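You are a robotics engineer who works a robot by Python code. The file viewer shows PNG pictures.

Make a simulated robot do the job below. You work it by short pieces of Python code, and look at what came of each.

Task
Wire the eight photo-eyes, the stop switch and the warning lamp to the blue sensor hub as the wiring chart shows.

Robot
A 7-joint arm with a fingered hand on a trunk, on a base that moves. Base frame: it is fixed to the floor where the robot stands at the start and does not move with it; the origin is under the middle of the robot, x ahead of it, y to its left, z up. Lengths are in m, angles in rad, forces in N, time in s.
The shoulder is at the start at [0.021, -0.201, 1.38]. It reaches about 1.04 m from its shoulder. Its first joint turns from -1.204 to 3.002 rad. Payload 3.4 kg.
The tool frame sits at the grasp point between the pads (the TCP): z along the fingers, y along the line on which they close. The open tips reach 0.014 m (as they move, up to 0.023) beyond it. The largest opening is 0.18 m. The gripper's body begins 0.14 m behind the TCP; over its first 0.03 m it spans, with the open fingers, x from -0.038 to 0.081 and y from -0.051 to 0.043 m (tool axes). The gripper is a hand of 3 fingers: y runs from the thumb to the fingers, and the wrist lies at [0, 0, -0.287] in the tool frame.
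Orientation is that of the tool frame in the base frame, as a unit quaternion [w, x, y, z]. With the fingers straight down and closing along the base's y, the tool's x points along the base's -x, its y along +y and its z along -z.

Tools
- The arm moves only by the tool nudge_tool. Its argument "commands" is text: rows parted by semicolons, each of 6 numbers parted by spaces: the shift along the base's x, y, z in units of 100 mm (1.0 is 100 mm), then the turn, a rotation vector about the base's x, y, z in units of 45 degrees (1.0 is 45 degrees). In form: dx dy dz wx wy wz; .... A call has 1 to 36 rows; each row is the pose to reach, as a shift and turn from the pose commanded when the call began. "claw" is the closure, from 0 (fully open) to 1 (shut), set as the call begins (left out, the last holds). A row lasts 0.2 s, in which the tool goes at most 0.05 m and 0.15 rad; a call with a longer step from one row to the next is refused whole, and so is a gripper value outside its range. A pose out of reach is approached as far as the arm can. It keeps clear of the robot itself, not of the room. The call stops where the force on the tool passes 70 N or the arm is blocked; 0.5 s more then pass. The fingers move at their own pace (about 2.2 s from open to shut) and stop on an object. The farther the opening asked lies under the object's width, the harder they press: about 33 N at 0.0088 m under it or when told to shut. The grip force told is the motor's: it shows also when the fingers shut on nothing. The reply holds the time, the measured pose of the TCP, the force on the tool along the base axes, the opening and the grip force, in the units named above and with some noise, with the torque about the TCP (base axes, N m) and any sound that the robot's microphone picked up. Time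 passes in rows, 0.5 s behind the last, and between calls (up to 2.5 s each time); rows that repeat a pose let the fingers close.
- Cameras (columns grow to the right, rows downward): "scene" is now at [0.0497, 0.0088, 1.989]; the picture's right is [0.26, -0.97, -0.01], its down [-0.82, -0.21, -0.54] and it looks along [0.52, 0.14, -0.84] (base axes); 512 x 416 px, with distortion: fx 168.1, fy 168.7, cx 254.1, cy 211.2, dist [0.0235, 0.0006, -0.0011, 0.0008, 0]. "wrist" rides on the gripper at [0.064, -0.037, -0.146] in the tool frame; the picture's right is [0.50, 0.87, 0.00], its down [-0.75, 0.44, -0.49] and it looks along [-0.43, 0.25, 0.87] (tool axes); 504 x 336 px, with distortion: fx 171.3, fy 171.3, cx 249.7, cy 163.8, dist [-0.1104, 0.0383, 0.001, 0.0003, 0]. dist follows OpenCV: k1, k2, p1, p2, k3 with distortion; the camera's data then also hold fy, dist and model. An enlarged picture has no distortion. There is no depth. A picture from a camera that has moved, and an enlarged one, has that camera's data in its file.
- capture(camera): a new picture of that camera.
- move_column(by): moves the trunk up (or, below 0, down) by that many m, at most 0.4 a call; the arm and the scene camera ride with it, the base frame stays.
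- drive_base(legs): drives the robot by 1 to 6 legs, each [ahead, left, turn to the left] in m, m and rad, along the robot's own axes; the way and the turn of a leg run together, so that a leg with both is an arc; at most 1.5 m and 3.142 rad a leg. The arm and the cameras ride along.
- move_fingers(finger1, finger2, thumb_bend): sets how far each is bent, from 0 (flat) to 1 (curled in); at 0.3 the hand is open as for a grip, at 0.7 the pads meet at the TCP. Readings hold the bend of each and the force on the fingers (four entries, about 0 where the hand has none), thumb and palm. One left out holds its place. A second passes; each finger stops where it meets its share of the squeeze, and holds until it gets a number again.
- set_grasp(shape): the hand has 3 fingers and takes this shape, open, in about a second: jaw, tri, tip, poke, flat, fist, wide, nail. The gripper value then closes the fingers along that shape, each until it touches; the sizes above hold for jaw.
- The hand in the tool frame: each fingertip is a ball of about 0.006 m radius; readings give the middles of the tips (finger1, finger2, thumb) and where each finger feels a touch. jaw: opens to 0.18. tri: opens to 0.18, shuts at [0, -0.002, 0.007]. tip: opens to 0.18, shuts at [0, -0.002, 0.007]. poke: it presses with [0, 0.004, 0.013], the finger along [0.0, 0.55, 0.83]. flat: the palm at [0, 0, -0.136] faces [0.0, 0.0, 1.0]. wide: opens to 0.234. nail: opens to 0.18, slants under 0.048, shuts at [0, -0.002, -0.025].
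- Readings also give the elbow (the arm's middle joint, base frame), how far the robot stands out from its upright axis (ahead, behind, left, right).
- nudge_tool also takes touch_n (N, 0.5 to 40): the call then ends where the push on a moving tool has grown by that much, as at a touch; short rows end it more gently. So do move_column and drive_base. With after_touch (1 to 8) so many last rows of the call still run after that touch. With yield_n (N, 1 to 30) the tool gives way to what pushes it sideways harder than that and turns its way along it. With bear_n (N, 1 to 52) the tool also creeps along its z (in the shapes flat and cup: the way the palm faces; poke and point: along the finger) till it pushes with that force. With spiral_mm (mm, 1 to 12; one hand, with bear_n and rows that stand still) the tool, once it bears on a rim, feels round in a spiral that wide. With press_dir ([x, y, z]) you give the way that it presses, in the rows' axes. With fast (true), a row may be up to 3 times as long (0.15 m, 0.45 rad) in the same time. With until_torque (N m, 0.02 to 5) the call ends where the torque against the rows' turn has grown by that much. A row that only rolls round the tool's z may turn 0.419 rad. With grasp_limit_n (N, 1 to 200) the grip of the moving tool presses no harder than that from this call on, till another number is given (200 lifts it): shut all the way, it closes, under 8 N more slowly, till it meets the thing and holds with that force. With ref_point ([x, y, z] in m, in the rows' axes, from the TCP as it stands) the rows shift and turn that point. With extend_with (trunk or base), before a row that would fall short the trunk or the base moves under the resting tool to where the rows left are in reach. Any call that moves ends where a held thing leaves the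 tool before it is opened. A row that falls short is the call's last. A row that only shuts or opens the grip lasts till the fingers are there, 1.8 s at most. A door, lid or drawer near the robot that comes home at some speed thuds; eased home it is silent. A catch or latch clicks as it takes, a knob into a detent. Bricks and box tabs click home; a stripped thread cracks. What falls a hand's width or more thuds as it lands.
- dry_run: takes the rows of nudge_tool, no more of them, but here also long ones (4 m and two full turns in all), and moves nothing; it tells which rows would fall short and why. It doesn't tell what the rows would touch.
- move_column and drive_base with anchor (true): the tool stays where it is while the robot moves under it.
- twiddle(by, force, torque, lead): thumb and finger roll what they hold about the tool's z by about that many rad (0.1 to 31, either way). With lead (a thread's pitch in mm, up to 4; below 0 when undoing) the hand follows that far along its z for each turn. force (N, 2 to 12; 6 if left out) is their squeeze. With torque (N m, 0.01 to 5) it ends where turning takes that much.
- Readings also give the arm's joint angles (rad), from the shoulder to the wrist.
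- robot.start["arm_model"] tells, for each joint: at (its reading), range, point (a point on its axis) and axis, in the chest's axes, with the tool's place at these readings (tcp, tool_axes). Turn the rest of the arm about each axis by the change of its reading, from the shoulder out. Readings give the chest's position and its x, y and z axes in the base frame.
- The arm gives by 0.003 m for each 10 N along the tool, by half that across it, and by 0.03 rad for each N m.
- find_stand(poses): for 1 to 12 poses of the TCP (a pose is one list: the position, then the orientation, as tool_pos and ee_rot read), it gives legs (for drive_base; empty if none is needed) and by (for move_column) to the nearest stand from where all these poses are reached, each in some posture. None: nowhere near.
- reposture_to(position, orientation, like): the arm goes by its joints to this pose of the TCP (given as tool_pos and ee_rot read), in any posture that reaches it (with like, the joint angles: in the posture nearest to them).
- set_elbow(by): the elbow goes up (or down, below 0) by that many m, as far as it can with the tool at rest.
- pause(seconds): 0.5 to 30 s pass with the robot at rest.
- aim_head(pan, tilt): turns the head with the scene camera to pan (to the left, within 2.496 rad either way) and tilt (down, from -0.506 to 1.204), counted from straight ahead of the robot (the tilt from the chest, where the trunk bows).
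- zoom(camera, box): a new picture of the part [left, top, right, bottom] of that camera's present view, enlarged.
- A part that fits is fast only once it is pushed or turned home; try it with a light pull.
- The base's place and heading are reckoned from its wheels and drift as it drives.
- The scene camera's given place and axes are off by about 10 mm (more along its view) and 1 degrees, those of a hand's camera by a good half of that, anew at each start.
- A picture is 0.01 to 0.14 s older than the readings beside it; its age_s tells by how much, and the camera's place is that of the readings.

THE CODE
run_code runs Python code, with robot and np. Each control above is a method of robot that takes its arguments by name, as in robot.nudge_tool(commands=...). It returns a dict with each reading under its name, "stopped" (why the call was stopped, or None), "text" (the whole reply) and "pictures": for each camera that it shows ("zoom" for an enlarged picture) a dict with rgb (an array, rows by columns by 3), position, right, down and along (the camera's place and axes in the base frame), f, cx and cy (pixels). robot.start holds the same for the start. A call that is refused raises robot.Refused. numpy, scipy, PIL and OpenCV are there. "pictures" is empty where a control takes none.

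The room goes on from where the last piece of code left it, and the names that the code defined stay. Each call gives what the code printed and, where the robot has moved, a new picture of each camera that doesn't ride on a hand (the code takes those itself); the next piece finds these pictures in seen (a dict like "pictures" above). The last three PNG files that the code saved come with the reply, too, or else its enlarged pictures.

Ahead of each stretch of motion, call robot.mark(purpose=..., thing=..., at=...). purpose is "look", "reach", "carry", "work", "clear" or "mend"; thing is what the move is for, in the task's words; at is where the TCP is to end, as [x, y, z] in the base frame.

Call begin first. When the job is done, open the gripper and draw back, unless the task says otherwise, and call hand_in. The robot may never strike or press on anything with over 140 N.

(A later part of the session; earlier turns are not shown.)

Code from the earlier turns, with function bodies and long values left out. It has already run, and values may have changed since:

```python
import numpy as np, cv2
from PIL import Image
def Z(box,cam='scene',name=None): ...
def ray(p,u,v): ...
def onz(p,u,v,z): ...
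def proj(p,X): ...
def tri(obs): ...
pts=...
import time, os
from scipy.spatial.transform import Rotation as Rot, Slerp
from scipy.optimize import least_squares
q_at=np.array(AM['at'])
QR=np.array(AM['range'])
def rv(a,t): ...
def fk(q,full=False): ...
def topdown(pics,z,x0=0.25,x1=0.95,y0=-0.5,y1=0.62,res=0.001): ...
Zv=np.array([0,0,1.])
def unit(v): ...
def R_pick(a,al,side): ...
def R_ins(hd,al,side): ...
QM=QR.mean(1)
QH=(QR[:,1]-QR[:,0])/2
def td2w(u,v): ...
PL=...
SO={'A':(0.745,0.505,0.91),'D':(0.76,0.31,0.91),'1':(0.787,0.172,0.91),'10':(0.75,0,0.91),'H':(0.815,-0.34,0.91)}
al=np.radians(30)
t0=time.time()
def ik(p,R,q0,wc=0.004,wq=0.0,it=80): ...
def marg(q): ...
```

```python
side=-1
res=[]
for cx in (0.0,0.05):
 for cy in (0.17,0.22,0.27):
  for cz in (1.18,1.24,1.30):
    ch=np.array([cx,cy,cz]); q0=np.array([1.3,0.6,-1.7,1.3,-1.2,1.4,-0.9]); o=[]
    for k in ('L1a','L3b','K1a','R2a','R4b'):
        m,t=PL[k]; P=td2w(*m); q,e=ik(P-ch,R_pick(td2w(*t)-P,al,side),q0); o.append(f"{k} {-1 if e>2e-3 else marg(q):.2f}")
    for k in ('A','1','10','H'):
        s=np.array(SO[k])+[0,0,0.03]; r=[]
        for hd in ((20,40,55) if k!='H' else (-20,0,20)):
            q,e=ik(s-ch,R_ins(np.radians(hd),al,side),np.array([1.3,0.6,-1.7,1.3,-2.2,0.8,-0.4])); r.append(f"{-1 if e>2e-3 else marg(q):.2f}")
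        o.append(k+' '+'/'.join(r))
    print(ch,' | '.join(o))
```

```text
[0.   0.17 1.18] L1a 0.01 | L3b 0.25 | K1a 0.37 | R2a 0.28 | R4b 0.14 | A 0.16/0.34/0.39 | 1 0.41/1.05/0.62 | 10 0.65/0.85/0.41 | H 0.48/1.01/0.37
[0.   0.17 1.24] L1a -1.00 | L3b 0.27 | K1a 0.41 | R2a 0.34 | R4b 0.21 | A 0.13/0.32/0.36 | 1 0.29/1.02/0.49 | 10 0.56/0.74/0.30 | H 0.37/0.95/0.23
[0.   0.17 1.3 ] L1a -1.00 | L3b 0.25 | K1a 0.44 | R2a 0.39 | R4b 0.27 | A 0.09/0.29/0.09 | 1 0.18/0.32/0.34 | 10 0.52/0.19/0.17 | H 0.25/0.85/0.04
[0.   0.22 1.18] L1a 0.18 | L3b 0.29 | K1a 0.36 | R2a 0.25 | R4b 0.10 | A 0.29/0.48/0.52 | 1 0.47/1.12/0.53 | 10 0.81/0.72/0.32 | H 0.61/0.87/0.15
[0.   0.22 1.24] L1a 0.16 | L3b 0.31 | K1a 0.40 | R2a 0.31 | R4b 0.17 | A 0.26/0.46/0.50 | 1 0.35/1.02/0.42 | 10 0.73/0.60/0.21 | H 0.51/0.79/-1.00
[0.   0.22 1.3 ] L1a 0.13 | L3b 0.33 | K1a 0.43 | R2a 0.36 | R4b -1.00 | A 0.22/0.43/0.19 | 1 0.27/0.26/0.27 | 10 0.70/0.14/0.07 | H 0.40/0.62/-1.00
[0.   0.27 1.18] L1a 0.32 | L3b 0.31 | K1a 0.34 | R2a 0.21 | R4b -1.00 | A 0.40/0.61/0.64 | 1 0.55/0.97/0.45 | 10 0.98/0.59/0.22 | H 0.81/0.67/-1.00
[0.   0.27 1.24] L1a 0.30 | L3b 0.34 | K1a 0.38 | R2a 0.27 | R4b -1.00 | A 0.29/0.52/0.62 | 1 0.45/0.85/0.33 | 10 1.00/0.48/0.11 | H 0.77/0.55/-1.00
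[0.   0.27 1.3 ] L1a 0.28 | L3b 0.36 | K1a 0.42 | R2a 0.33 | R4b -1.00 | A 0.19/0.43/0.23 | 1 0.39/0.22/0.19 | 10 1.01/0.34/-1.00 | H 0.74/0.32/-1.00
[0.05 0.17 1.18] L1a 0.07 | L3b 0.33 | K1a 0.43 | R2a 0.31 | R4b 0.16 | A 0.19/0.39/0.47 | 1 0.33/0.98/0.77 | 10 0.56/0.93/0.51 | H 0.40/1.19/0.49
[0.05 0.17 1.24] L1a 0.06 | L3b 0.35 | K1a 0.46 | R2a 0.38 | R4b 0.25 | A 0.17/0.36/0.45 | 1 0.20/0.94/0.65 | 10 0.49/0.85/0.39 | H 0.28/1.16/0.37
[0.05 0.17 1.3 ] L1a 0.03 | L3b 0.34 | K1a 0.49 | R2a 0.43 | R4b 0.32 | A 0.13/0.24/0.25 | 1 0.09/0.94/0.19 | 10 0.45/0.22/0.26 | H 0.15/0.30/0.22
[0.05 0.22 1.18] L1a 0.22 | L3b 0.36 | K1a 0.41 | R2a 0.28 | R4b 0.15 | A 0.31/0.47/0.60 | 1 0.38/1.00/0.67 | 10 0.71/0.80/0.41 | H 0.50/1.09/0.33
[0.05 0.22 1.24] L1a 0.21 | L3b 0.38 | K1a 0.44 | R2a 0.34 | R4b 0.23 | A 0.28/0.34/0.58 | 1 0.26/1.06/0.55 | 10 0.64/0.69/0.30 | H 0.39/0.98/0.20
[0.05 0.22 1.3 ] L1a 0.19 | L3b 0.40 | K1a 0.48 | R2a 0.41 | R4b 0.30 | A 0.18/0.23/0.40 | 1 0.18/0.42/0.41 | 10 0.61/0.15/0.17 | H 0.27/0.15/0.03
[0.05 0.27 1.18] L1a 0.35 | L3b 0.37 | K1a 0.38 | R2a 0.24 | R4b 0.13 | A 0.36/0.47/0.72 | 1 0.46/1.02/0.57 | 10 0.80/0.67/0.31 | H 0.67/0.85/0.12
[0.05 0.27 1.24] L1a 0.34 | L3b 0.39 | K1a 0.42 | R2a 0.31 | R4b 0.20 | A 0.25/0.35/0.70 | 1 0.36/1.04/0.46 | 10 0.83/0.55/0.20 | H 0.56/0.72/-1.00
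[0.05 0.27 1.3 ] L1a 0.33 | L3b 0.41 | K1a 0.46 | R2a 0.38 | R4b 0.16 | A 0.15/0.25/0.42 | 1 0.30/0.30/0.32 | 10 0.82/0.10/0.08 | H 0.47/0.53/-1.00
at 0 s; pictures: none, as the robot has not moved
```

```python
NAMES=['A','B','C','D','STOP','1','2','3','4','5','6','7','8','9','10','LAMP','E','F','G','H']
tduv={'A':(85,175),'B':(155,169),'C':(225,163),'D':(296,157),'STOP':(366,151),'1':(442,129),'2':(487,125),'3':(531,121),'4':(576,117),'5':(620,113),'6':(446,178),'7':(490,174),'8':(535,170),'9':(579,166),'10':(624,162),'LAMP':(699,121),'E':(770,115),'F':(842,109),'G':(913,102),'H':(985,96)}
S0=robot.start['pictures']['scene']
SOC={}
for k,(u,v) in tduv.items():
    X=td2w(u,v); o=np.array(S0['position']); SOC[k]=o+(X-o)*(0.91-o[2])/(X[2]-o[2])
def patch(p,X,half=0.02,res=0.0002,ex=(1,0,0),ey=(0,1,0)):
    g=np.arange(half,-half-1e-9,-res); Y,Xx=np.meshgrid(g,g)
    P=np.array(X)+Xx.reshape(-1,1)*np.array(ex)+Y.reshape(-1,1)*np.array(ey)
    uv=proj(p,P).reshape(Y.shape+(2,)).astype(np.float32)
    return cv2.remap(p['rgb'],uv[...,0],uv[...,1],cv2.INTER_CUBIC),P.reshape(Y.shape+(3,))
def zbox(view,X,w=84):
    H,W=view['rgb'].shape[:2]; u,v=proj(view,X)[0]; h=w*H/W
    l=int(round(np.clip(u-w/2,0,W-w))); t=int(round(np.clip(v-h/2,0,H-h)))
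    return [l,t,l+int(w),t+int(round(h))]
sz=[Z(zbox(S0,SOC[k],86)) for k in ('C','F')]
ims=[patch(sz[0] if i<15 else sz[1],SOC[k])[0] for i,k in enumerate(NAMES)]
Image.fromarray(np.vstack([np.hstack(ims[i:i+5]) for i in range(0,20,5)])).save('s.png')
for k in NAMES: print(k,SOC[k])
```

```text
A [0.7441 0.5126 0.91  ]
B [0.7499 0.4456 0.91  ]
C [0.7556 0.3786 0.91  ]
D [0.7613 0.3106 0.91  ]
STOP [0.7671 0.2436 0.91  ]
1 [0.7881 0.1708 0.91  ]
2 [0.792  0.1277 0.91  ]
3 [0.7958 0.0856 0.91  ]
4 [0.7996 0.0425 0.91  ]
5 [0.8035 0.0004 0.91  ]
6 [0.7412 0.167  0.91  ]
7 [0.7451 0.1248 0.91  ]
8 [0.7489 0.0818 0.91  ]
9 [0.7527 0.0396 0.91  ]
10 [ 0.7566 -0.0035  0.91  ]
LAMP [ 0.7958 -0.0753  0.91  ]
E [ 0.8016 -0.1432  0.91  ]
F [ 0.8073 -0.2122  0.91  ]
G [ 0.814  -0.2801  0.91  ]
H [ 0.8197 -0.3491  0.91  ]
at 0 s; pictures: s.png
```

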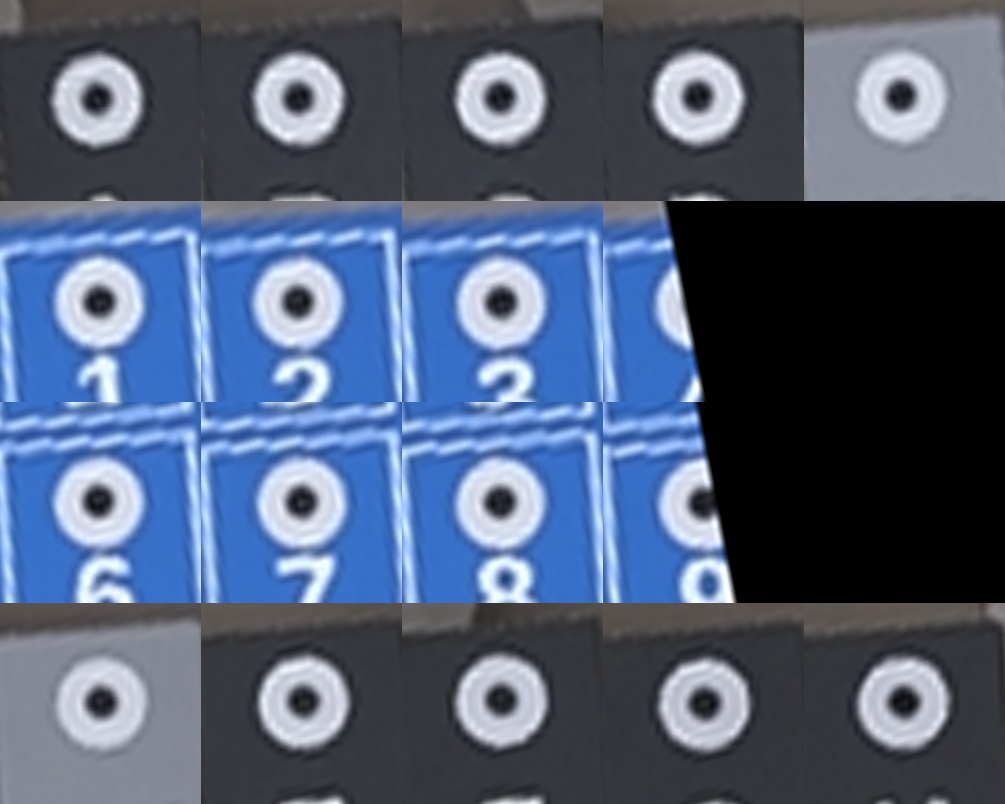

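```python
def ring_tpl(res):
    n=int(0.0105/res); g=np.arange(-n,n+1)*res; r=np.hypot(*np.meshgrid(g,g))
    t=np.where(r<0.003,0.0,np.where(r<0.009,1.0,0.35)).astype(np.float32)
    return cv2.GaussianBlur(t,(0,0),0.0005/res),(r<0.0105).astype(np.float32)
def find_ring(p,X,search=0.012,res=0.0002):
    im,P=patch(p,X,half=0.0106+search,res=res)
    g=im.min(2).astype(np.float32); T,M=ring_tpl(res)
    s=cv2.matchTemplate(g,T,cv2.TM_CCOEFF_NORMED,mask=M); s[~np.isfinite(s)]=-1; s[s>1.01]=-1
    i,j=np.unravel_index(s.argmax(),s.shape); sc=s[i,j]
    if not(0<i<s.shape[0]-1 and 0<j<s.shape[1]-1): return None,0,None
    di=0.5*(s[i-1,j]-s[i+1,j])/(s[i-1,j]-2*sc+s[i+1,j]); dj=0.5*(s[i,j-1]-s[i,j+1])/(s[i,j-1]-2*sc+s[i,j+1])
    n=T.shape[0]//2; C=P[i+n,j+n]+np.array([-di*res,-dj*res,0])
    return C,sc,proj(p,C)[0]
OBS=[]   # (cam, tag, name, pic-without-rgb, u, v)
def lite(p): return {k:v for k,v in p.items() if k!='rgb'}
def inside(p,X,m=0.012):
    H,W=p['rgb'].shape[:2]; X=np.array(X)
    if (X-p['position'])@p['along']<0.02: return False
    uv=proj(p,[X+[m,m,0],X+[m,-m,0],X+[-m,m,0],X+[-m,-m,0]])
    return (uv[:,0].min()>0)&(uv[:,0].max()<W)&(uv[:,1].min()>0)&(uv[:,1].max()<H)
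def cap(cam): 
    r=robot.capture(camera=cam); p=r['pictures'][cam]; p['tool_pos']=np.array(r['tool_pos']); p['ee_rot']=np.array(r['ee_rot']); p['tips']=np.array(r['fingertips']); return p
def survey(cam,tag,names=None,guess=None,search=0.012,thr=0.85,store=True,w=84):
    view=cap(cam); names=list(names or NAMES); guess=guess or SOC; out={}; pics=[]
    for k in names:
        X=guess[k]
        if not inside(view,X): continue
        p=next((q for q in pics if inside(q,X,0.012+search)),None)
        if p is None:
            d=(X-view['position'])@view['along']; ww=int(np.clip(171*(0.05+3*search)/d*1.5,w,300))
            p=Z(zbox(view,X,ww),cam); pics.append(p)
        C,sc,uv=find_ring(p,X,search)
        if sc>thr:
            out[k]=(C,sc)
            if store: OBS.append((cam,tag,k,lite(p),uv[0],uv[1]))
    return out
o=survey('scene','pre')
for k,(C,sc) in o.items(): print(k,C,round(sc,2)); SOC[k]=C
robot.mark(purpose='reach',thing='black lead for the warning lamp',at=[0.46,-0.11,1.235])
r=robot.drive_base(legs=[[0.06,0.25,0]])
print(r['text'])
```

```text
Traceback (most recent call last):
  File "code13", line 38, in <module>
    o=survey('scene','pre')
  File "code13", line 25, in survey
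    view=cap(cam); names=list(names or NAMES); guess=guess or SOC; out={}; pics=[]
  File "code13", line 23, in cap
    r=robot.capture(camera=cam); p=r['pictures'][cam]; p['tool_pos']=np.array(r['tool_pos']); p['ee_rot']=np.array(r['ee_rot']); p['tips']=np.array(r['fingertips']); return p
                                                                              ~^^^^^^^^^^^^
KeyError: 'tool_pos'
at 0 s; pictures: none, as the robot has not moved
```

```python
r=robot.capture(camera='wrist'); print(r.keys(), r['text'])
def cap(cam): return robot.capture(camera=cam)['pictures'][cam]
o=survey('scene','pre')
for k,(C,sc) in o.items(): print(k,C,round(sc,2)); SOC[k]=C
o=survey('wrist','pre',search=0.025,thr=0.8)
for k,(C,sc) in o.items(): print(k,C,round(sc,2))
robot.mark(purpose='reach',thing='black lead for the warning lamp',at=[0.46,-0.11,1.235])
r=robot.drive_base(legs=[[0.06,0.25,0]])
print(r['text'])
```

```text
dict_keys(['stopped', 'text', 'taken', 'pictures']) taken
A [0.7442 0.5131 0.91  ] 0.96
B [0.7501 0.4461 0.91  ] 0.96
C [0.7561 0.3788 0.91  ] 0.96
D [0.762  0.3115 0.91  ] 0.97
STOP [0.7679 0.2441 0.91  ] 0.96
1 [0.788  0.1708 0.91  ] 0.97
2 [0.7917 0.1283 0.91  ] 0.97
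3 [0.7955 0.0857 0.91  ] 0.97
4 [0.7993 0.043  0.91  ] 0.97
5 [0.803  0.0004 0.91  ] 0.97
6 [0.7413 0.1672 0.91  ] 0.97
7 [0.745  0.1246 0.91  ] 0.97
8 [0.7488 0.082  0.91  ] 0.97
9 [0.7524 0.0394 0.91  ] 0.97
10 [ 0.7562 -0.0033  0.91  ] 0.98
LAMP [ 0.7959 -0.0755  0.91  ] 0.96
E [ 0.8019 -0.1437  0.91  ] 0.96
F [ 0.8079 -0.212   0.91  ] 0.97
G [ 0.8139 -0.2805  0.91  ] 0.97
H [ 0.8199 -0.349   0.91  ] 0.97
A [0.7282 0.4893 0.91  ] 0.91
B [0.7341 0.4245 0.91  ] 0.91
C [0.7401 0.3597 0.91  ] 0.92
D [0.746  0.2949 0.91  ] 0.92
STOP [0.7519 0.2302 0.91  ] 0.95
1 [0.7714 0.16   0.91  ] 0.92
2 [0.7752 0.1192 0.91  ] 0.92
3 [0.7789 0.0784 0.91  ] 0.92
4 [0.7827 0.0378 0.91  ] 0.93
5 [ 0.7865 -0.0031  0.91  ] 0.93
6 [0.7268 0.156  0.91  ] 0.91
7 [0.7306 0.1152 0.91  ] 0.91
8 [0.7343 0.0744 0.91  ] 0.91
9 [0.738  0.0337 0.91  ] 0.92
10 [ 0.7417 -0.0071  0.91  ] 0.92
LAMP [ 0.7799 -0.0757  0.91  ] 0.96
E [ 0.786  -0.1405  0.91  ] 0.93
F [ 0.7919 -0.2055  0.91  ] 0.93
G [ 0.7979 -0.2706  0.91  ] 0.93
H [ 0.8037 -0.3355  0.91  ] 0.93
t: 2.5
tool_pos: [0.461, -0.1105, 1.2368]
ee_rot: [0.0, 0.0, 1.0, 0.0]
force: [-0.6, 0.3, -0.7]
ft_torque: [0.0, 0.0, 0.02]
finger_gap: 0.18
grip_force: 0.0
shape: jaw
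bend: [0.3, 0.3, 0.3]
finger forces: [0.1, 0.1, 0.0, 0.0, 0.0, 0.0]
fingertips: [[0.0828, 0.0475, 0.0074], [-0.0833, 0.0481, 0.0064], [0.0001, -0.096, 0.0072]]
joint angles: [-0.209, 2.075, 0.262, 1.911, -1.103, 1.433, 2.0]
elbow: [0.1543, -0.2857, 1.5631]
trunk travel left (down, up): [-0.485, 0.057]
robot x, y, heading: [0.0575, 0.2456, 0.009]
stands out: [0.492, 0.277, 0.263, 0.626]
chest position: [0.0614, 0.2409, 1.3801]
chest axes: [[1.0, 0.003, -0.0035], [-0.0029, 1.0, 0.0052], [0.0035, -0.0051, 1.0]]
head pan, tilt: [0.258, 1.005]
at 2 s; pictures: scene, 031_zoom.png, 032_zoom.png, 033_zoom.png
```

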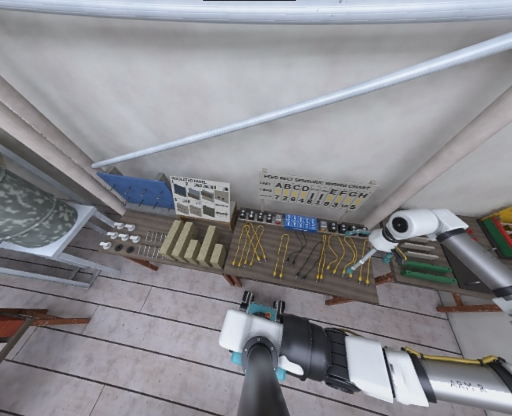

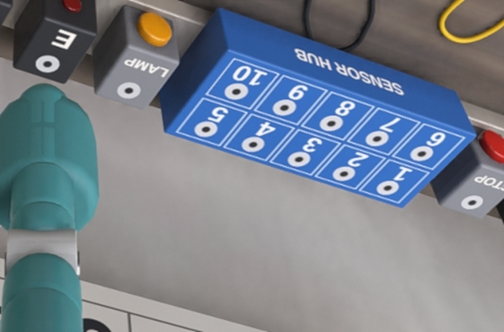

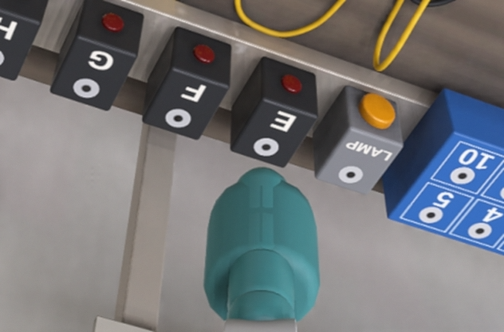

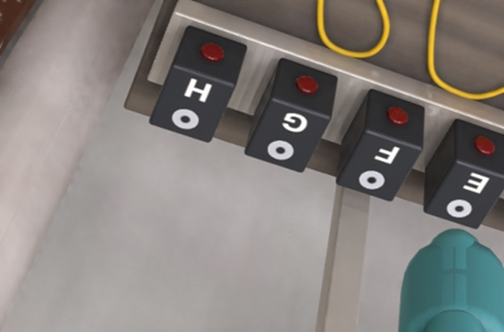

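```python
LAST=r
o=survey('scene','s1',search=0.016)
print({k:(np.round(C[:2],4).tolist(),round(float(sc),2)) for k,(C,sc) in o.items()})
g={k:SOC[k]+[-0.016,-0.004,0] for k in NAMES}
o=survey('wrist','s1',guess=g,search=0.019,thr=0.8)
print({k:(np.round(C[:2],4).tolist(),round(float(sc),2)) for k,(C,sc) in o.items()})
DEL={'scene':np.zeros(6),'wrist':np.zeros(6)}
def corr(p,cam,dl=None):
    dl=DEL[cam] if dl is None else dl
    Rm=np.stack([p['right'],p['down'],p['along']],1); U,_,Vt=np.linalg.svd(Rm); Rm=U@Vt
    q=dict(p); q['position']=np.array(p['position'])+Rm@dl[:3]; Rn=Rm@Rot.from_rotvec(dl[3:]).as_matrix()
    q['right'],q['down'],q['along']=Rn.T; return q
def layout(x):
    # x: cx,cy,yaw,z_hub,z_unit,pitch_hub,row,pitch_unit,y_inner,x_unit
    cx,cy,yaw,zh,zu,ph,row,pu,yi,xu=x; ex=np.array([np.cos(yaw),np.sin(yaw),0]); ey=np.array([-np.sin(yaw),np.cos(yaw),0]); c=np.array([cx,cy,0]); L={}
    for i in range(5):
        L[str(i+1)]=c+ey*(2-i)*ph+Zv*zh; L[str(i+6)]=c+ey*(2-i)*ph-ex*row+Zv*zh
    for i,k in enumerate(['STOP','D','C','B','A']): L[k]=c+ey*(yi+i*pu)+ex*xu+Zv*zu
    for i,k in enumerate(['LAMP','E','F','G','H']): L[k]=c-ey*(yi+i*pu)+ex*xu+Zv*zu
    return L
XL=np.array([0.795,0.085,0.088,0.9,0.9,0.043,0.047,0.068,0.16,-0.013]); XPRE=np.zeros(3)
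def BA(verbose=True,skip=()):
    global XL,XPRE
    obs=[o for o in OBS if o[1] not in skip]; tags=sorted({(o[0],o[1]) for o in obs})
    def f(x,det=False):
        L=layout(x[:10]); D={'scene':x[10:16],'wrist':x[16:22]}; pre=x[22:25]; J={t:x[25+6*i:31+6*i] for i,t in enumerate(tags)}; R=[]; cache={}
        for cam,tag,k,p,u,v in obs:
            X=L[k]
            if tag=='pre': X=rv(Zv,pre[2])@X+[pre[0],pre[1],0]
            key=id(p)
            if key not in cache: cache[key]=corr(p,cam,D[cam]+J[(cam,tag)])
            q=cache[key]; e=(proj(q,X)[0]-[u,v]); R.append(e/(0.3*max(1,p['f']/1000)))
        if det: return np.array(R)
        pr=[x[10:13]/[0.006,0.006,0.012],x[13:16]/0.012,x[16:19]/[0.004,0.004,0.007],x[19:22]/0.007,pre/[0.01,0.01,0.02]]
        for t in tags: pr.append(J[t]/[0.0004,0.0004,0.0004,0.001,0.001,0.001])
        return np.concatenate([np.ravel(R)]+pr)
    x0=np.r_[XL,DEL['scene'],DEL['wrist'],XPRE,np.zeros(6*len(tags))]
    s=least_squares(f,x0,x_scale=0.01,loss='soft_l1',f_scale=2.0,max_nfev=25)
    XL=s.x[:10]; DEL['scene']=s.x[10:16]; DEL['wrist']=s.x[16:22]; XPRE=s.x[22:25]
    sd=np.sqrt(np.diag(np.linalg.inv(s.jac.T@s.jac)))
    if verbose:
        print('layout',XL,'\n   sd',sd[:10]); print('scene',DEL['scene'],sd[10:16]); print('wrist',DEL['wrist'],sd[16:22]); print('pre',XPRE,'rms',np.sqrt((f(s.x,True)**2).mean()))
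        for i,t in enumerate(tags): print('   ',t,s.x[25+6*i:31+6*i])
    return layout(XL)
L=BA()
```

```text
{'A': ([0.7477, 0.522], 0.96), 'B': ([0.7537, 0.4545], 0.96), 'C': ([0.7597, 0.3869], 0.97), 'D': ([0.7657, 0.3192], 0.96), 'STOP': ([0.7717, 0.2514], 0.96), '1': ([0.7919, 0.1777], 0.97), '2': ([0.7957, 0.1349], 0.97), '3': ([0.7995, 0.092], 0.97), '4': ([0.8033, 0.0491], 0.97), '5': ([0.8071, 0.0062], 0.97), '6': ([0.7451, 0.174], 0.97), '7': ([0.7489, 0.1312], 0.98), '8': ([0.7526, 0.0883], 0.97), '9': ([0.7564, 0.0455], 0.98), '10': ([0.7602, 0.0025], 0.98), 'LAMP': ([0.8001, -0.0702], 0.96), 'E': ([0.8061, -0.1389], 0.96), 'F': ([0.8122, -0.2076], 0.97), 'G': ([0.8183, -0.2765], 0.97), 'H': ([0.8244, -0.3455], 0.95)}
{'A': ([0.7368, 0.5052], 0.92), 'B': ([0.7427, 0.4404], 0.93), 'C': ([0.7487, 0.3756], 0.93), 'D': ([0.7546, 0.3106], 0.94), 'STOP': ([0.7606, 0.2458], 0.96), '1': ([0.7802, 0.1756], 0.93), '2': ([0.7844, 0.135], 0.93), '3': ([0.7881, 0.0941], 0.93), '4': ([0.7919, 0.0533], 0.93), '5': ([0.7956, 0.0124], 0.93), '6': ([0.7356, 0.1715], 0.92), '7': ([0.7397, 0.1308], 0.92), '8': ([0.7434, 0.09], 0.92), '9': ([0.7471, 0.0491], 0.92), '10': ([0.7505, 0.0084], 0.92)}
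layout [ 0.8165  0.1113  0.0882  0.876   0.876   0.044   0.0482  0.0701  0.1651 -0.0141] 
   sd [0.0074 0.005  0.0061 0.0095 0.0095 0.0005 0.0006 0.0008 0.002  0.0002]
scene [-0.0003  0.0001  0.0018  0.0007 -0.018   0.0001] [0.0052 0.0051 0.0084 0.0045 0.0036 0.0051]
wrist [-0.0001  0.     -0.0007 -0.0001 -0.      0.0034] [0.0038 0.0038 0.0062 0.0029 0.0033 0.0053]
pre [-0.0037  0.0025 -0.0014] rms 0.2364723692826587
    ('scene', 'pre') [-0.0001  0.     -0.     -0.0003 -0.0003 -0.0001]
    ('scene', 's1') [ 0.0001 -0.      0.      0.0003  0.0002  0.0001]
    ('wrist', 'pre') [-0.0001  0.      0.     -0.0001 -0.0003  0.0001]
    ('wrist', 's1') [ 0.0001 -0.     -0.      0.0001  0.0003 -0.    ]
at 2 s; pictures: 044_zoom.png, 045_zoom.png, 046_zoom.png
```

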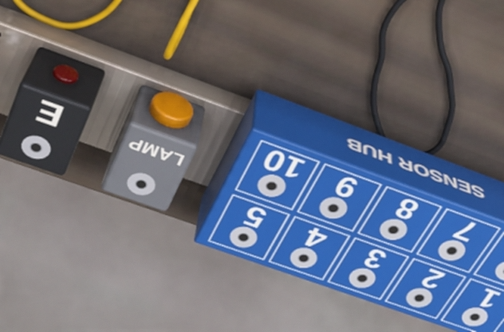

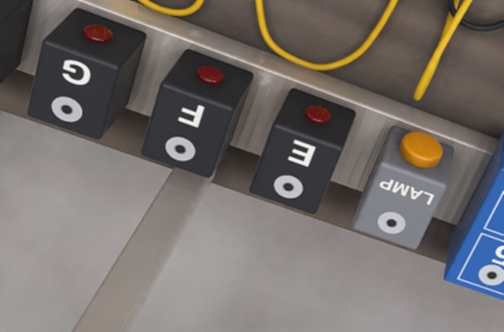

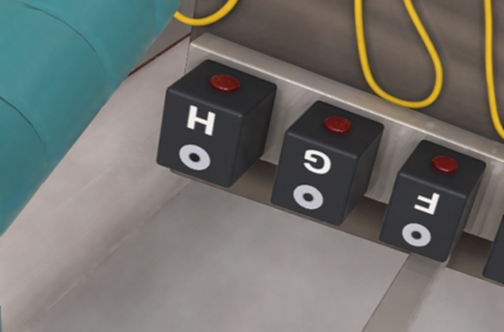

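```python
SOC=L
for k,o in pts.items():
    (p1,u1,v1),(p2,u2,v2)=o
    print(k,*tri([(corr(p1,'scene'),u1,v1),(corr(p2,'wrist'),u2,v2)]))
def benchpics(w=86):
    view=corr(cap('scene'),'scene'); out=[]
    for x in (0.70,0.45):
        for y in (0.45,0.12,-0.22):
            out.append(corr(Z(zbox(view,[x,y,0.83],w)),'scene'))
    return out
bp=benchpics()
td=topdown(bp,0.832); Image.fromarray(td).save('td.png')
wv=corr(cap('wrist'),'wrist')
k1=corr(Z(zbox(wv,[0.48,0.13,0.83],84),'wrist'),'wrist'); Image.fromarray(k1['rgb']).save('k1.png')
k2=corr(Z(zbox(corr(cap('scene'),'scene'),[0.48,0.13,0.83],40)),'scene'); Image.fromarray(k2['rgb']).save('k2.png')
```

```text
H [ 0.8368 -0.331   0.8756] 0.0008662611707877377
G [ 0.829  -0.2616  0.8782] 0.0005748067162472148
F [ 0.8249 -0.1927  0.8776] 0.0010788733138502185
E [ 0.8162 -0.1238  0.8798] 0.0001468104974457737
LAMP [ 0.8136 -0.0537  0.8766] 0.00034618279928462704
p5 [0.8179 0.024  0.8788] 0.0009436697200143932
p10 [0.7696 0.02   0.8789] 0.0010991679049806578
p1 [0.8044 0.1996 0.8773] 0.0004896424233450756
p6 [0.7562 0.1955 0.8774] 0.0007549138091625927
tip1 [ 0.4562 -0.3505  0.824 ] 0.00028531301806106034
tip2 [ 0.4627 -0.3089  0.8238] 1.2406106163046081e-05
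tip3 [ 0.4692 -0.2501  0.8221] 0.00028707520887330155
tip5 [ 0.4675 -0.1458  0.8227] 0.0008762281653604134
tip7 [ 0.4005 -0.0688  0.8502] 0.00012439939074492922
FR [ 0.3804 -0.4153  0.8121] 0.0009105092880340477
at 2 s; pictures: td.png, k1.png, k2.png
```

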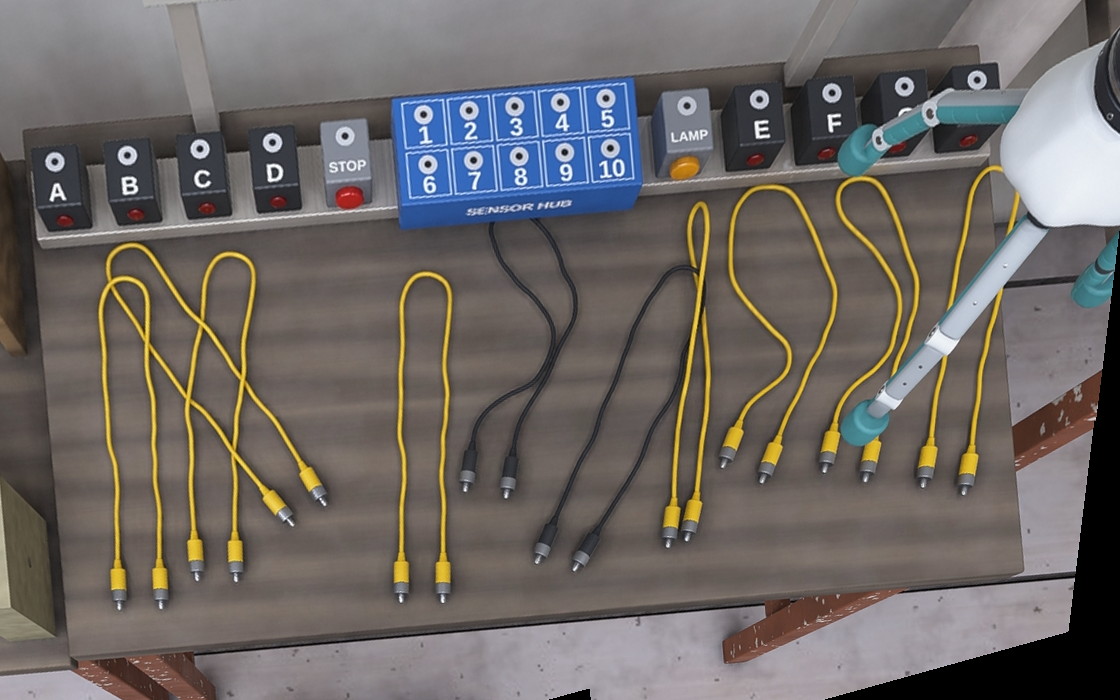

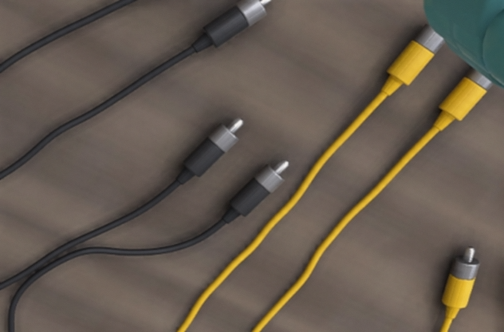

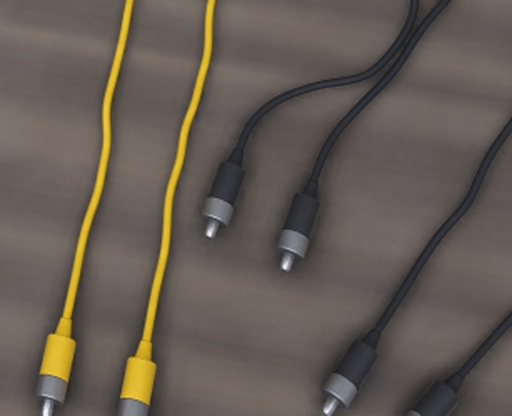

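```python
def quat(R): x,y,z,w=Rot.from_matrix(R).as_quat(); return [w,x,y,z]
def Rq(q): return Rot.from_quat([q[1],q[2],q[3],q[0]]).as_matrix()
A1=tri([(k1,285,163),(k2,210,235)]); A2=tri([(k1,236,210),(k2,236,158)]); print(A1,A2,np.linalg.norm(A1[0]-A2[0]))
ax=unit((A1[0]-A2[0])*[1,1,0]); Pm=(A1[0]+A2[0])/2+ax*-0.004
Rp=R_pick(ax,np.radians(30),-1)
tgt=Pm-Rp[:,2]*0.10+[0,0,0.19+0.02]
ch=np.array(LAST['chest position'])
q,e=ik(tgt-ch,Rp,[1.4,0.6,-1.85,1.2,-1.2,1.5,-0.9]); print(tgt,q,e)
q0=np.array(LAST['joint angles'])
for s in np.linspace(0,1,9):
    p_,R_,P_,_=fk(q0+(q-q0)*s,True); print(p_+ch,P_[3]+ch,P_[5]+ch)
robot.mark(purpose='reach',thing='black lead for the warning lamp',at=tgt.tolist())
LAST=robot.reposture_to(position=tgt.tolist(),orientation=quat(Rp),like=q.tolist())
print(LAST['text'])
```

```text
(array([0.4644, 0.1532, 0.8183]), np.float64(0.00047140207825462)) (array([0.5055, 0.1464, 0.8212]), np.float64(0.0018619855656129307)) 0.04181692761671044
[0.5382 0.141  1.1164] [ 1.7263  0.5382 -1.9668  1.2627 -0.9554  1.6761 -0.7701] 3.732402428593152e-05
[ 0.4569 -0.107   1.2438] [ 0.1492 -0.2843  1.5663] [ 0.4556 -0.1036  1.531 ]
[ 0.4455 -0.1481  1.2192] [ 0.1071 -0.3181  1.5025] [ 0.4443 -0.1992  1.5018]
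[ 0.4436 -0.1466  1.1775] [ 0.0987 -0.3353  1.4276] [ 0.4468 -0.2557  1.4431]
[ 0.4552 -0.1064  1.1359] [ 0.1249 -0.335   1.358 ] [ 0.4749 -0.2637  1.3754]
[ 0.474  -0.04    1.1073] [ 0.1798 -0.3179  1.3086] [ 0.5248 -0.2246  1.3215]
[0.4907 0.0346 1.0946] [ 0.2514 -0.2855  1.2898] [ 0.5821 -0.1492  1.2955]
[0.5022 0.0984 1.093 ] [ 0.3249 -0.2403  1.3056] [ 0.6309 -0.055   1.2989]
[0.5145 0.1364 1.0986] [ 0.3857 -0.1854  1.3533] [0.6629 0.039  1.3244]
[0.5382 0.1411 1.1164] [ 0.4224 -0.1238  1.4246] [0.6799 0.1175 1.3651]
t: 8.1
tool_pos: [0.5384, 0.1418, 1.1157]
ee_rot: [-0.024, 0.963, -0.081, -0.258]
force: [-0.3, -0.2, 0.2]
ft_torque: [-0.01, 0.02, -0.02]
finger_gap: 0.18
grip_force: 0.0
shape: jaw
bend: [0.3, 0.3, 0.3]
finger forces: [0.0, 0.0, 0.1, 0.1, 0.0, 0.0]
fingertips: [[0.0828, 0.0475, 0.0074], [-0.0833, 0.0481, 0.0064], [0.0001, -0.096, 0.0072]]
joint angles: [1.705, 0.552, -1.902, 1.285, -0.995, 1.7, -0.724]
elbow: [0.4235, -0.1275, 1.4129]
trunk travel left (down, up): [-0.485, 0.057]
robot x, y, heading: [0.0562, 0.2467, 0.002]
stands out: [0.712, 0.274, 0.263, 0.465]
chest position: [0.0655, 0.2431, 1.3791]
chest axes: [[1.0, 0.0029, -0.0053], [-0.0029, 1.0, 0.0037], [0.0053, -0.0037, 1.0]]
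head pan, tilt: [0.258, 1.005]
at 8 s; pictures: scene
```

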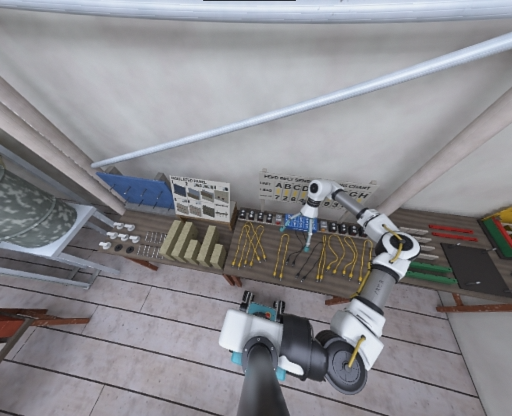

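```python
CAL=[]  # stored wrist pictures of the lying plugs for calibration
def wz(X,w=84,cam='wrist',name=None):
    v=corr(cap(cam),cam); p=Z(zbox(v,X,w),cam)
    if name: Image.fromarray(p['rgb']).save(name)
    return p
CAL.append(('s1',[{**k1,'corrected':DEL['wrist'].copy()}]))
v=cap('wrist')
CAL.append(('s2',[wz([0.48,0.13,0.822]),wz([0.40,0.06,0.822]),wz([0.38,0.2,0.822])]))
o=survey('scene','s2',search=0.008,guess={k:onz(cap('scene'),*proj(corr(cap('scene'),'scene'),SOC[k])[0],SOC[k][2]) for k in NAMES}); print(len(o))
tgt2=np.array(LAST['tool_pos'])-[0,0,0.18]
robot.mark(purpose='reach',thing='black lead for the warning lamp',at=tgt2.tolist())
LAST=robot.move_column(by=-0.18); print(LAST['text'])
v2=cap('wrist')
Image.fromarray(np.vstack([v['rgb'],v2['rgb']])).resize((756,1008),Image.LANCZOS).save('w.png')
CAL.append(('s3',[wz([0.483,0.15,0.822],name='w2.png'),wz([0.475,0.11,0.822]),wz([0.40,0.06,0.822]),wz([0.38,0.2,0.822])]))
```

```text
15
t: 11.1
tool_pos: [0.5374, 0.1419, 0.937]
ee_rot: [-0.022, 0.962, -0.08, -0.258]
force: [-0.1, 0.4, 0.4]
ft_torque: [-0.01, 0.06, 0.02]
finger_gap: 0.18
grip_force: 0.1
shape: jaw
bend: [0.3, 0.3, 0.3]
finger forces: [0.1, 0.0, 0.0, 0.0, 0.1, 0.0]
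fingertips: [[0.0828, 0.0475, 0.0074], [-0.0833, 0.0481, 0.0064], [0.0001, -0.096, 0.0072]]
joint angles: [1.524, 0.597, -1.482, 1.351, -1.239, 1.881, -0.581]
elbow: [0.4358, -0.1404, 1.1646]
trunk travel left (down, up): [-0.305, 0.237]
robot x, y, heading: [0.0563, 0.2467, 0.002]
stands out: [0.716, 0.274, 0.263, 0.471]
chest position: [0.0849, 0.2432, 1.1993]
chest axes: [[0.9974, 0.0031, -0.0713], [-0.0029, 1.0, 0.0038], [0.0713, -0.0036, 0.9974]]
head pan, tilt: [0.258, 1.005]
at 11 s; pictures: scene, w.png, w2.png
```

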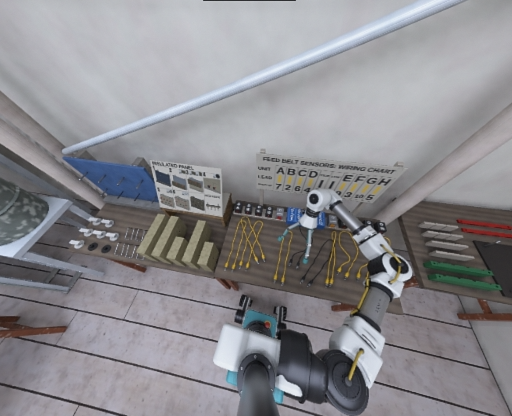

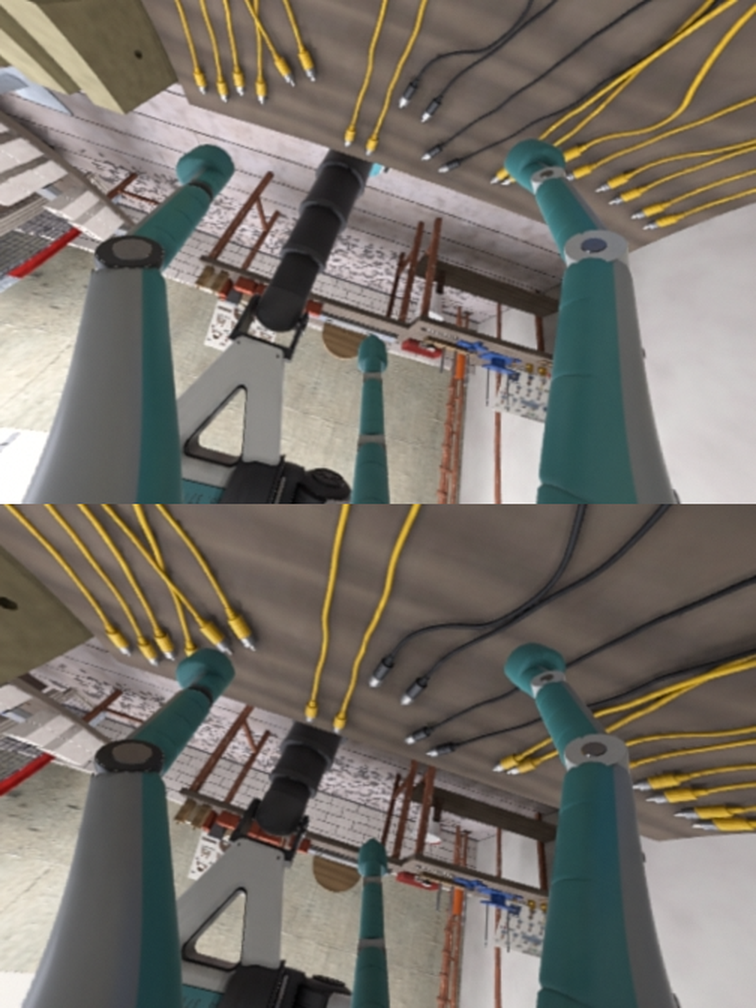

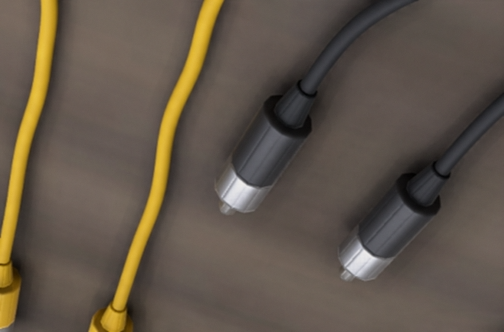

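```python
robot.mark(purpose='reach',thing='black lead for the warning lamp',at=[0.485,0.15,0.83])
LAST=robot.move_fingers(finger1=0.68,finger2=0.68,thumb_bend=0.58); print(LAST['text'])
T=np.array(LAST['tool_pos'])
p=wz(T,140,name='w.png')
s1=wz(T+[0.03,0,0.05],50,'scene',name='s.png')
```

```text
t: 12.4
tool_pos: [0.5373, 0.1415, 0.9367]
ee_rot: [-0.022, 0.962, -0.08, -0.259]
force: [0.5, 0.2, -0.5]
mean force: [0.07, -0.07, -0.01]
ft_torque: [-0.01, 0.0, -0.01]
finger_gap: 0.0307
grip_force: 0.0
shape: fingers
bend: [0.67, 0.67, 0.57]
finger forces: [0.0, 0.0, 0.1, 0.1, 0.0, 0.0]
fingertips: [[0.0114, 0.006, 0.0075], [-0.0115, 0.0061, 0.0072], [-0.0003, -0.0379, 0.0082]]
joint angles: [1.524, 0.597, -1.482, 1.349, -1.239, 1.881, -0.583]
elbow: [0.4362, -0.1448, 1.1635]
trunk travel left (down, up): [-0.305, 0.237]
robot x, y, heading: [0.0562, 0.2467, 0.002]
stands out: [0.717, 0.274, 0.263, 0.471]
chest position: [0.0848, 0.2433, 1.1993]
chest axes: [[0.9975, 0.0032, -0.0713], [-0.0029, 1.0, 0.0038], [0.0713, -0.0036, 0.9974]]
head pan, tilt: [0.258, 1.005]
at 12 s; pictures: scene, w.png, s.png
```

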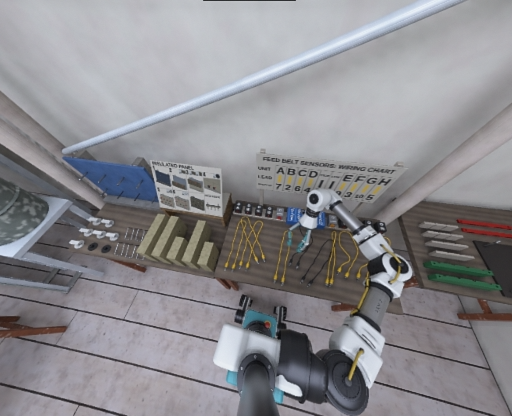

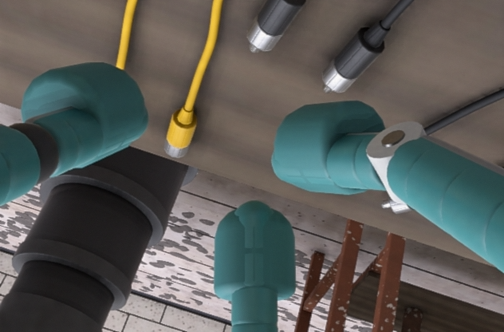

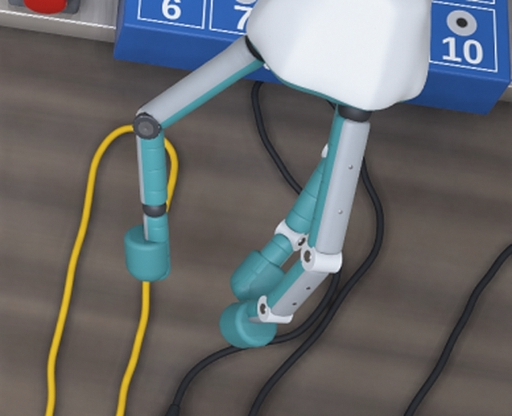

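```python
def toolT(r=None):
    r=r or LAST; return np.array(r['tool_pos']),Rq(r['ee_rot'])
def draw_ball(im,p,X,rad,col,s=1):
    uv=proj(p,X)[0]; d=np.linalg.norm(X-p['position']); dz=(X-p['position'])@p['along']
    cv2.circle(im,(int(uv[0]*s*16),int(uv[1]*s*16)),int(16*s*p['f']*rad/dz),col,1,cv2.LINE_AA,4)
T,R=toolT(); tips=T+np.array(LAST['fingertips'])@R.T
ims=[]
for X in tips:
    p=corr(wz(X,84),'wrist'); im=p['rgb'].copy()
    for Y in tips: draw_ball(im,p,Y,0.006,(255,0,0))
    ims.append(im[:332])
Image.fromarray(np.vstack([np.hstack(ims[:2]),np.hstack([ims[2],ims[2]*0])])).save('w.png')
p=corr(wz(T+[0.02,0,0.03],28,'scene'),'scene'); im=cv2.resize(p['rgb'],None,fx=2,fy=2,interpolation=cv2.INTER_CUBIC)
for Y in tips: draw_ball(im,p,Y,0.006,(255,0,0),2)
Image.fromarray(im).save('s.png'); sfing=p
```

```text
at 12 s; pictures: w.png, s.png
```

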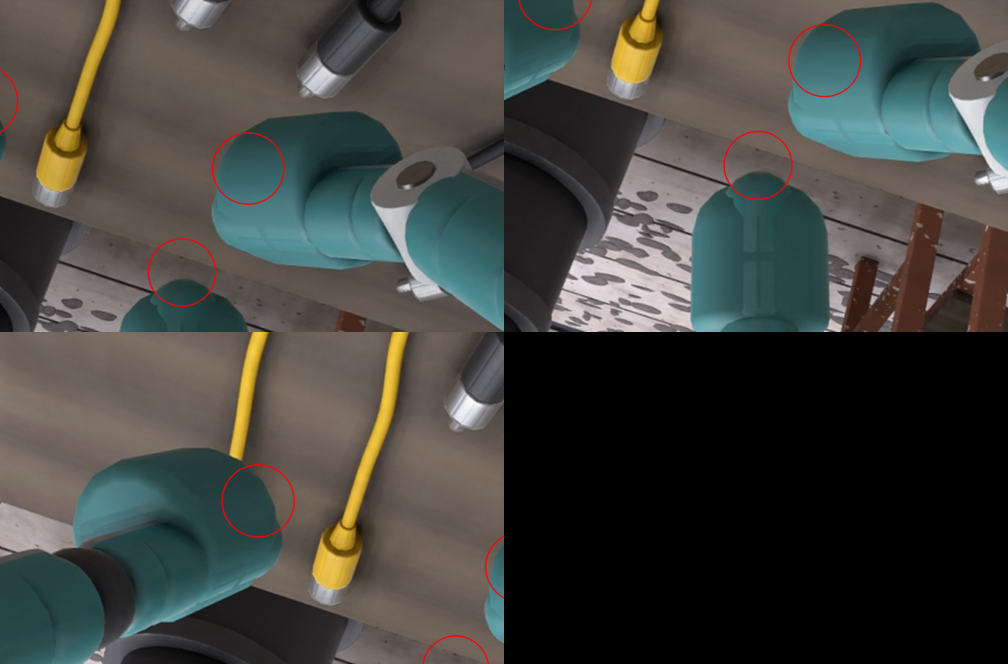

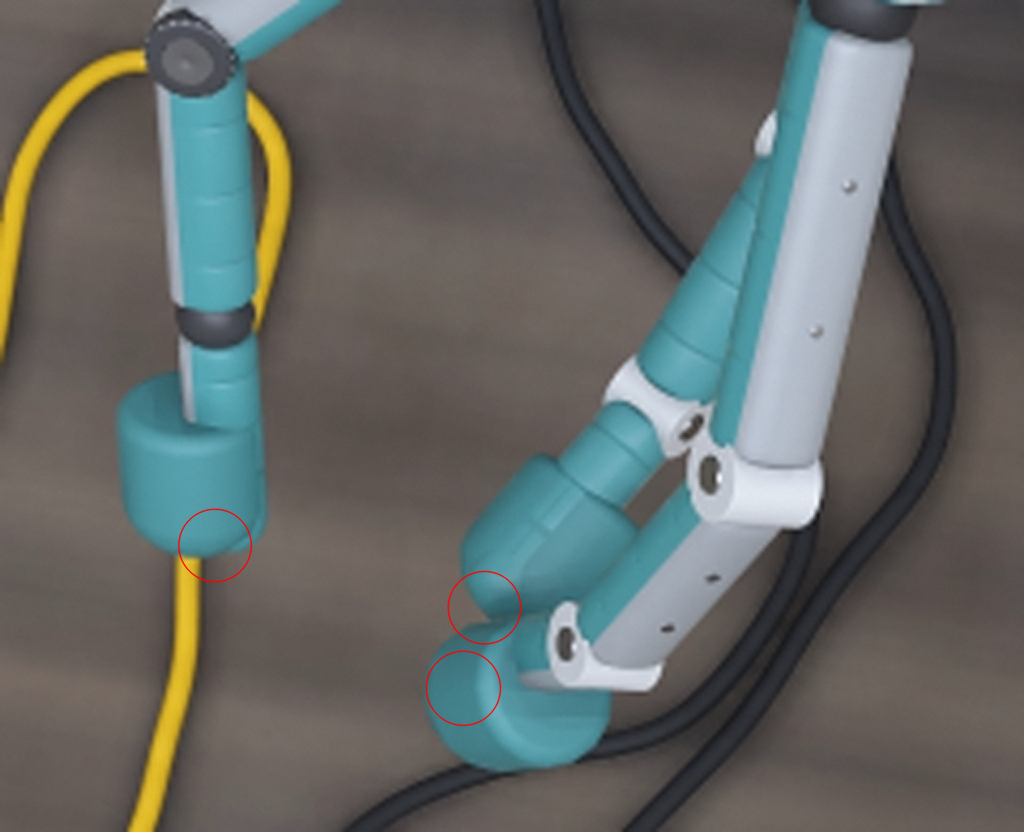

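```python
CAL[0]=('s1',[corr(k1,'wrist',np.r_[-Rot.from_rotvec(-DEL['wrist'][3:]).as_matrix()@DEL['wrist'][:3],-DEL['wrist'][3:]])])
ims=[]
for tag,ps in CAL:
    row=[]
    for X in ([0.483,0.15,0.822],[0.375,0.177,0.822]):
        c_=[corr(p,'wrist') for p in ps]; c_.sort(key=lambda p:np.linalg.norm(proj(p,X)[0]-[252,166]))
        row.append(patch(c_[0],X,half=0.04,res=0.0002)[0][:,50:350])
    ims.append(np.hstack(row))
row=[]
for X in ([0.483,0.15,0.822],[0.375,0.177,0.822]): row.append(patch(corr(wz(np.array(X),30,'scene'),'scene'),X,half=0.04,res=0.0002)[0][:,50:350])
ims.append(np.hstack(row))
Image.fromarray(np.vstack([np.hstack(ims[:2]),np.hstack(ims[2:])])).save('w.png')
```

```text
at 12 s; pictures: w.png
```

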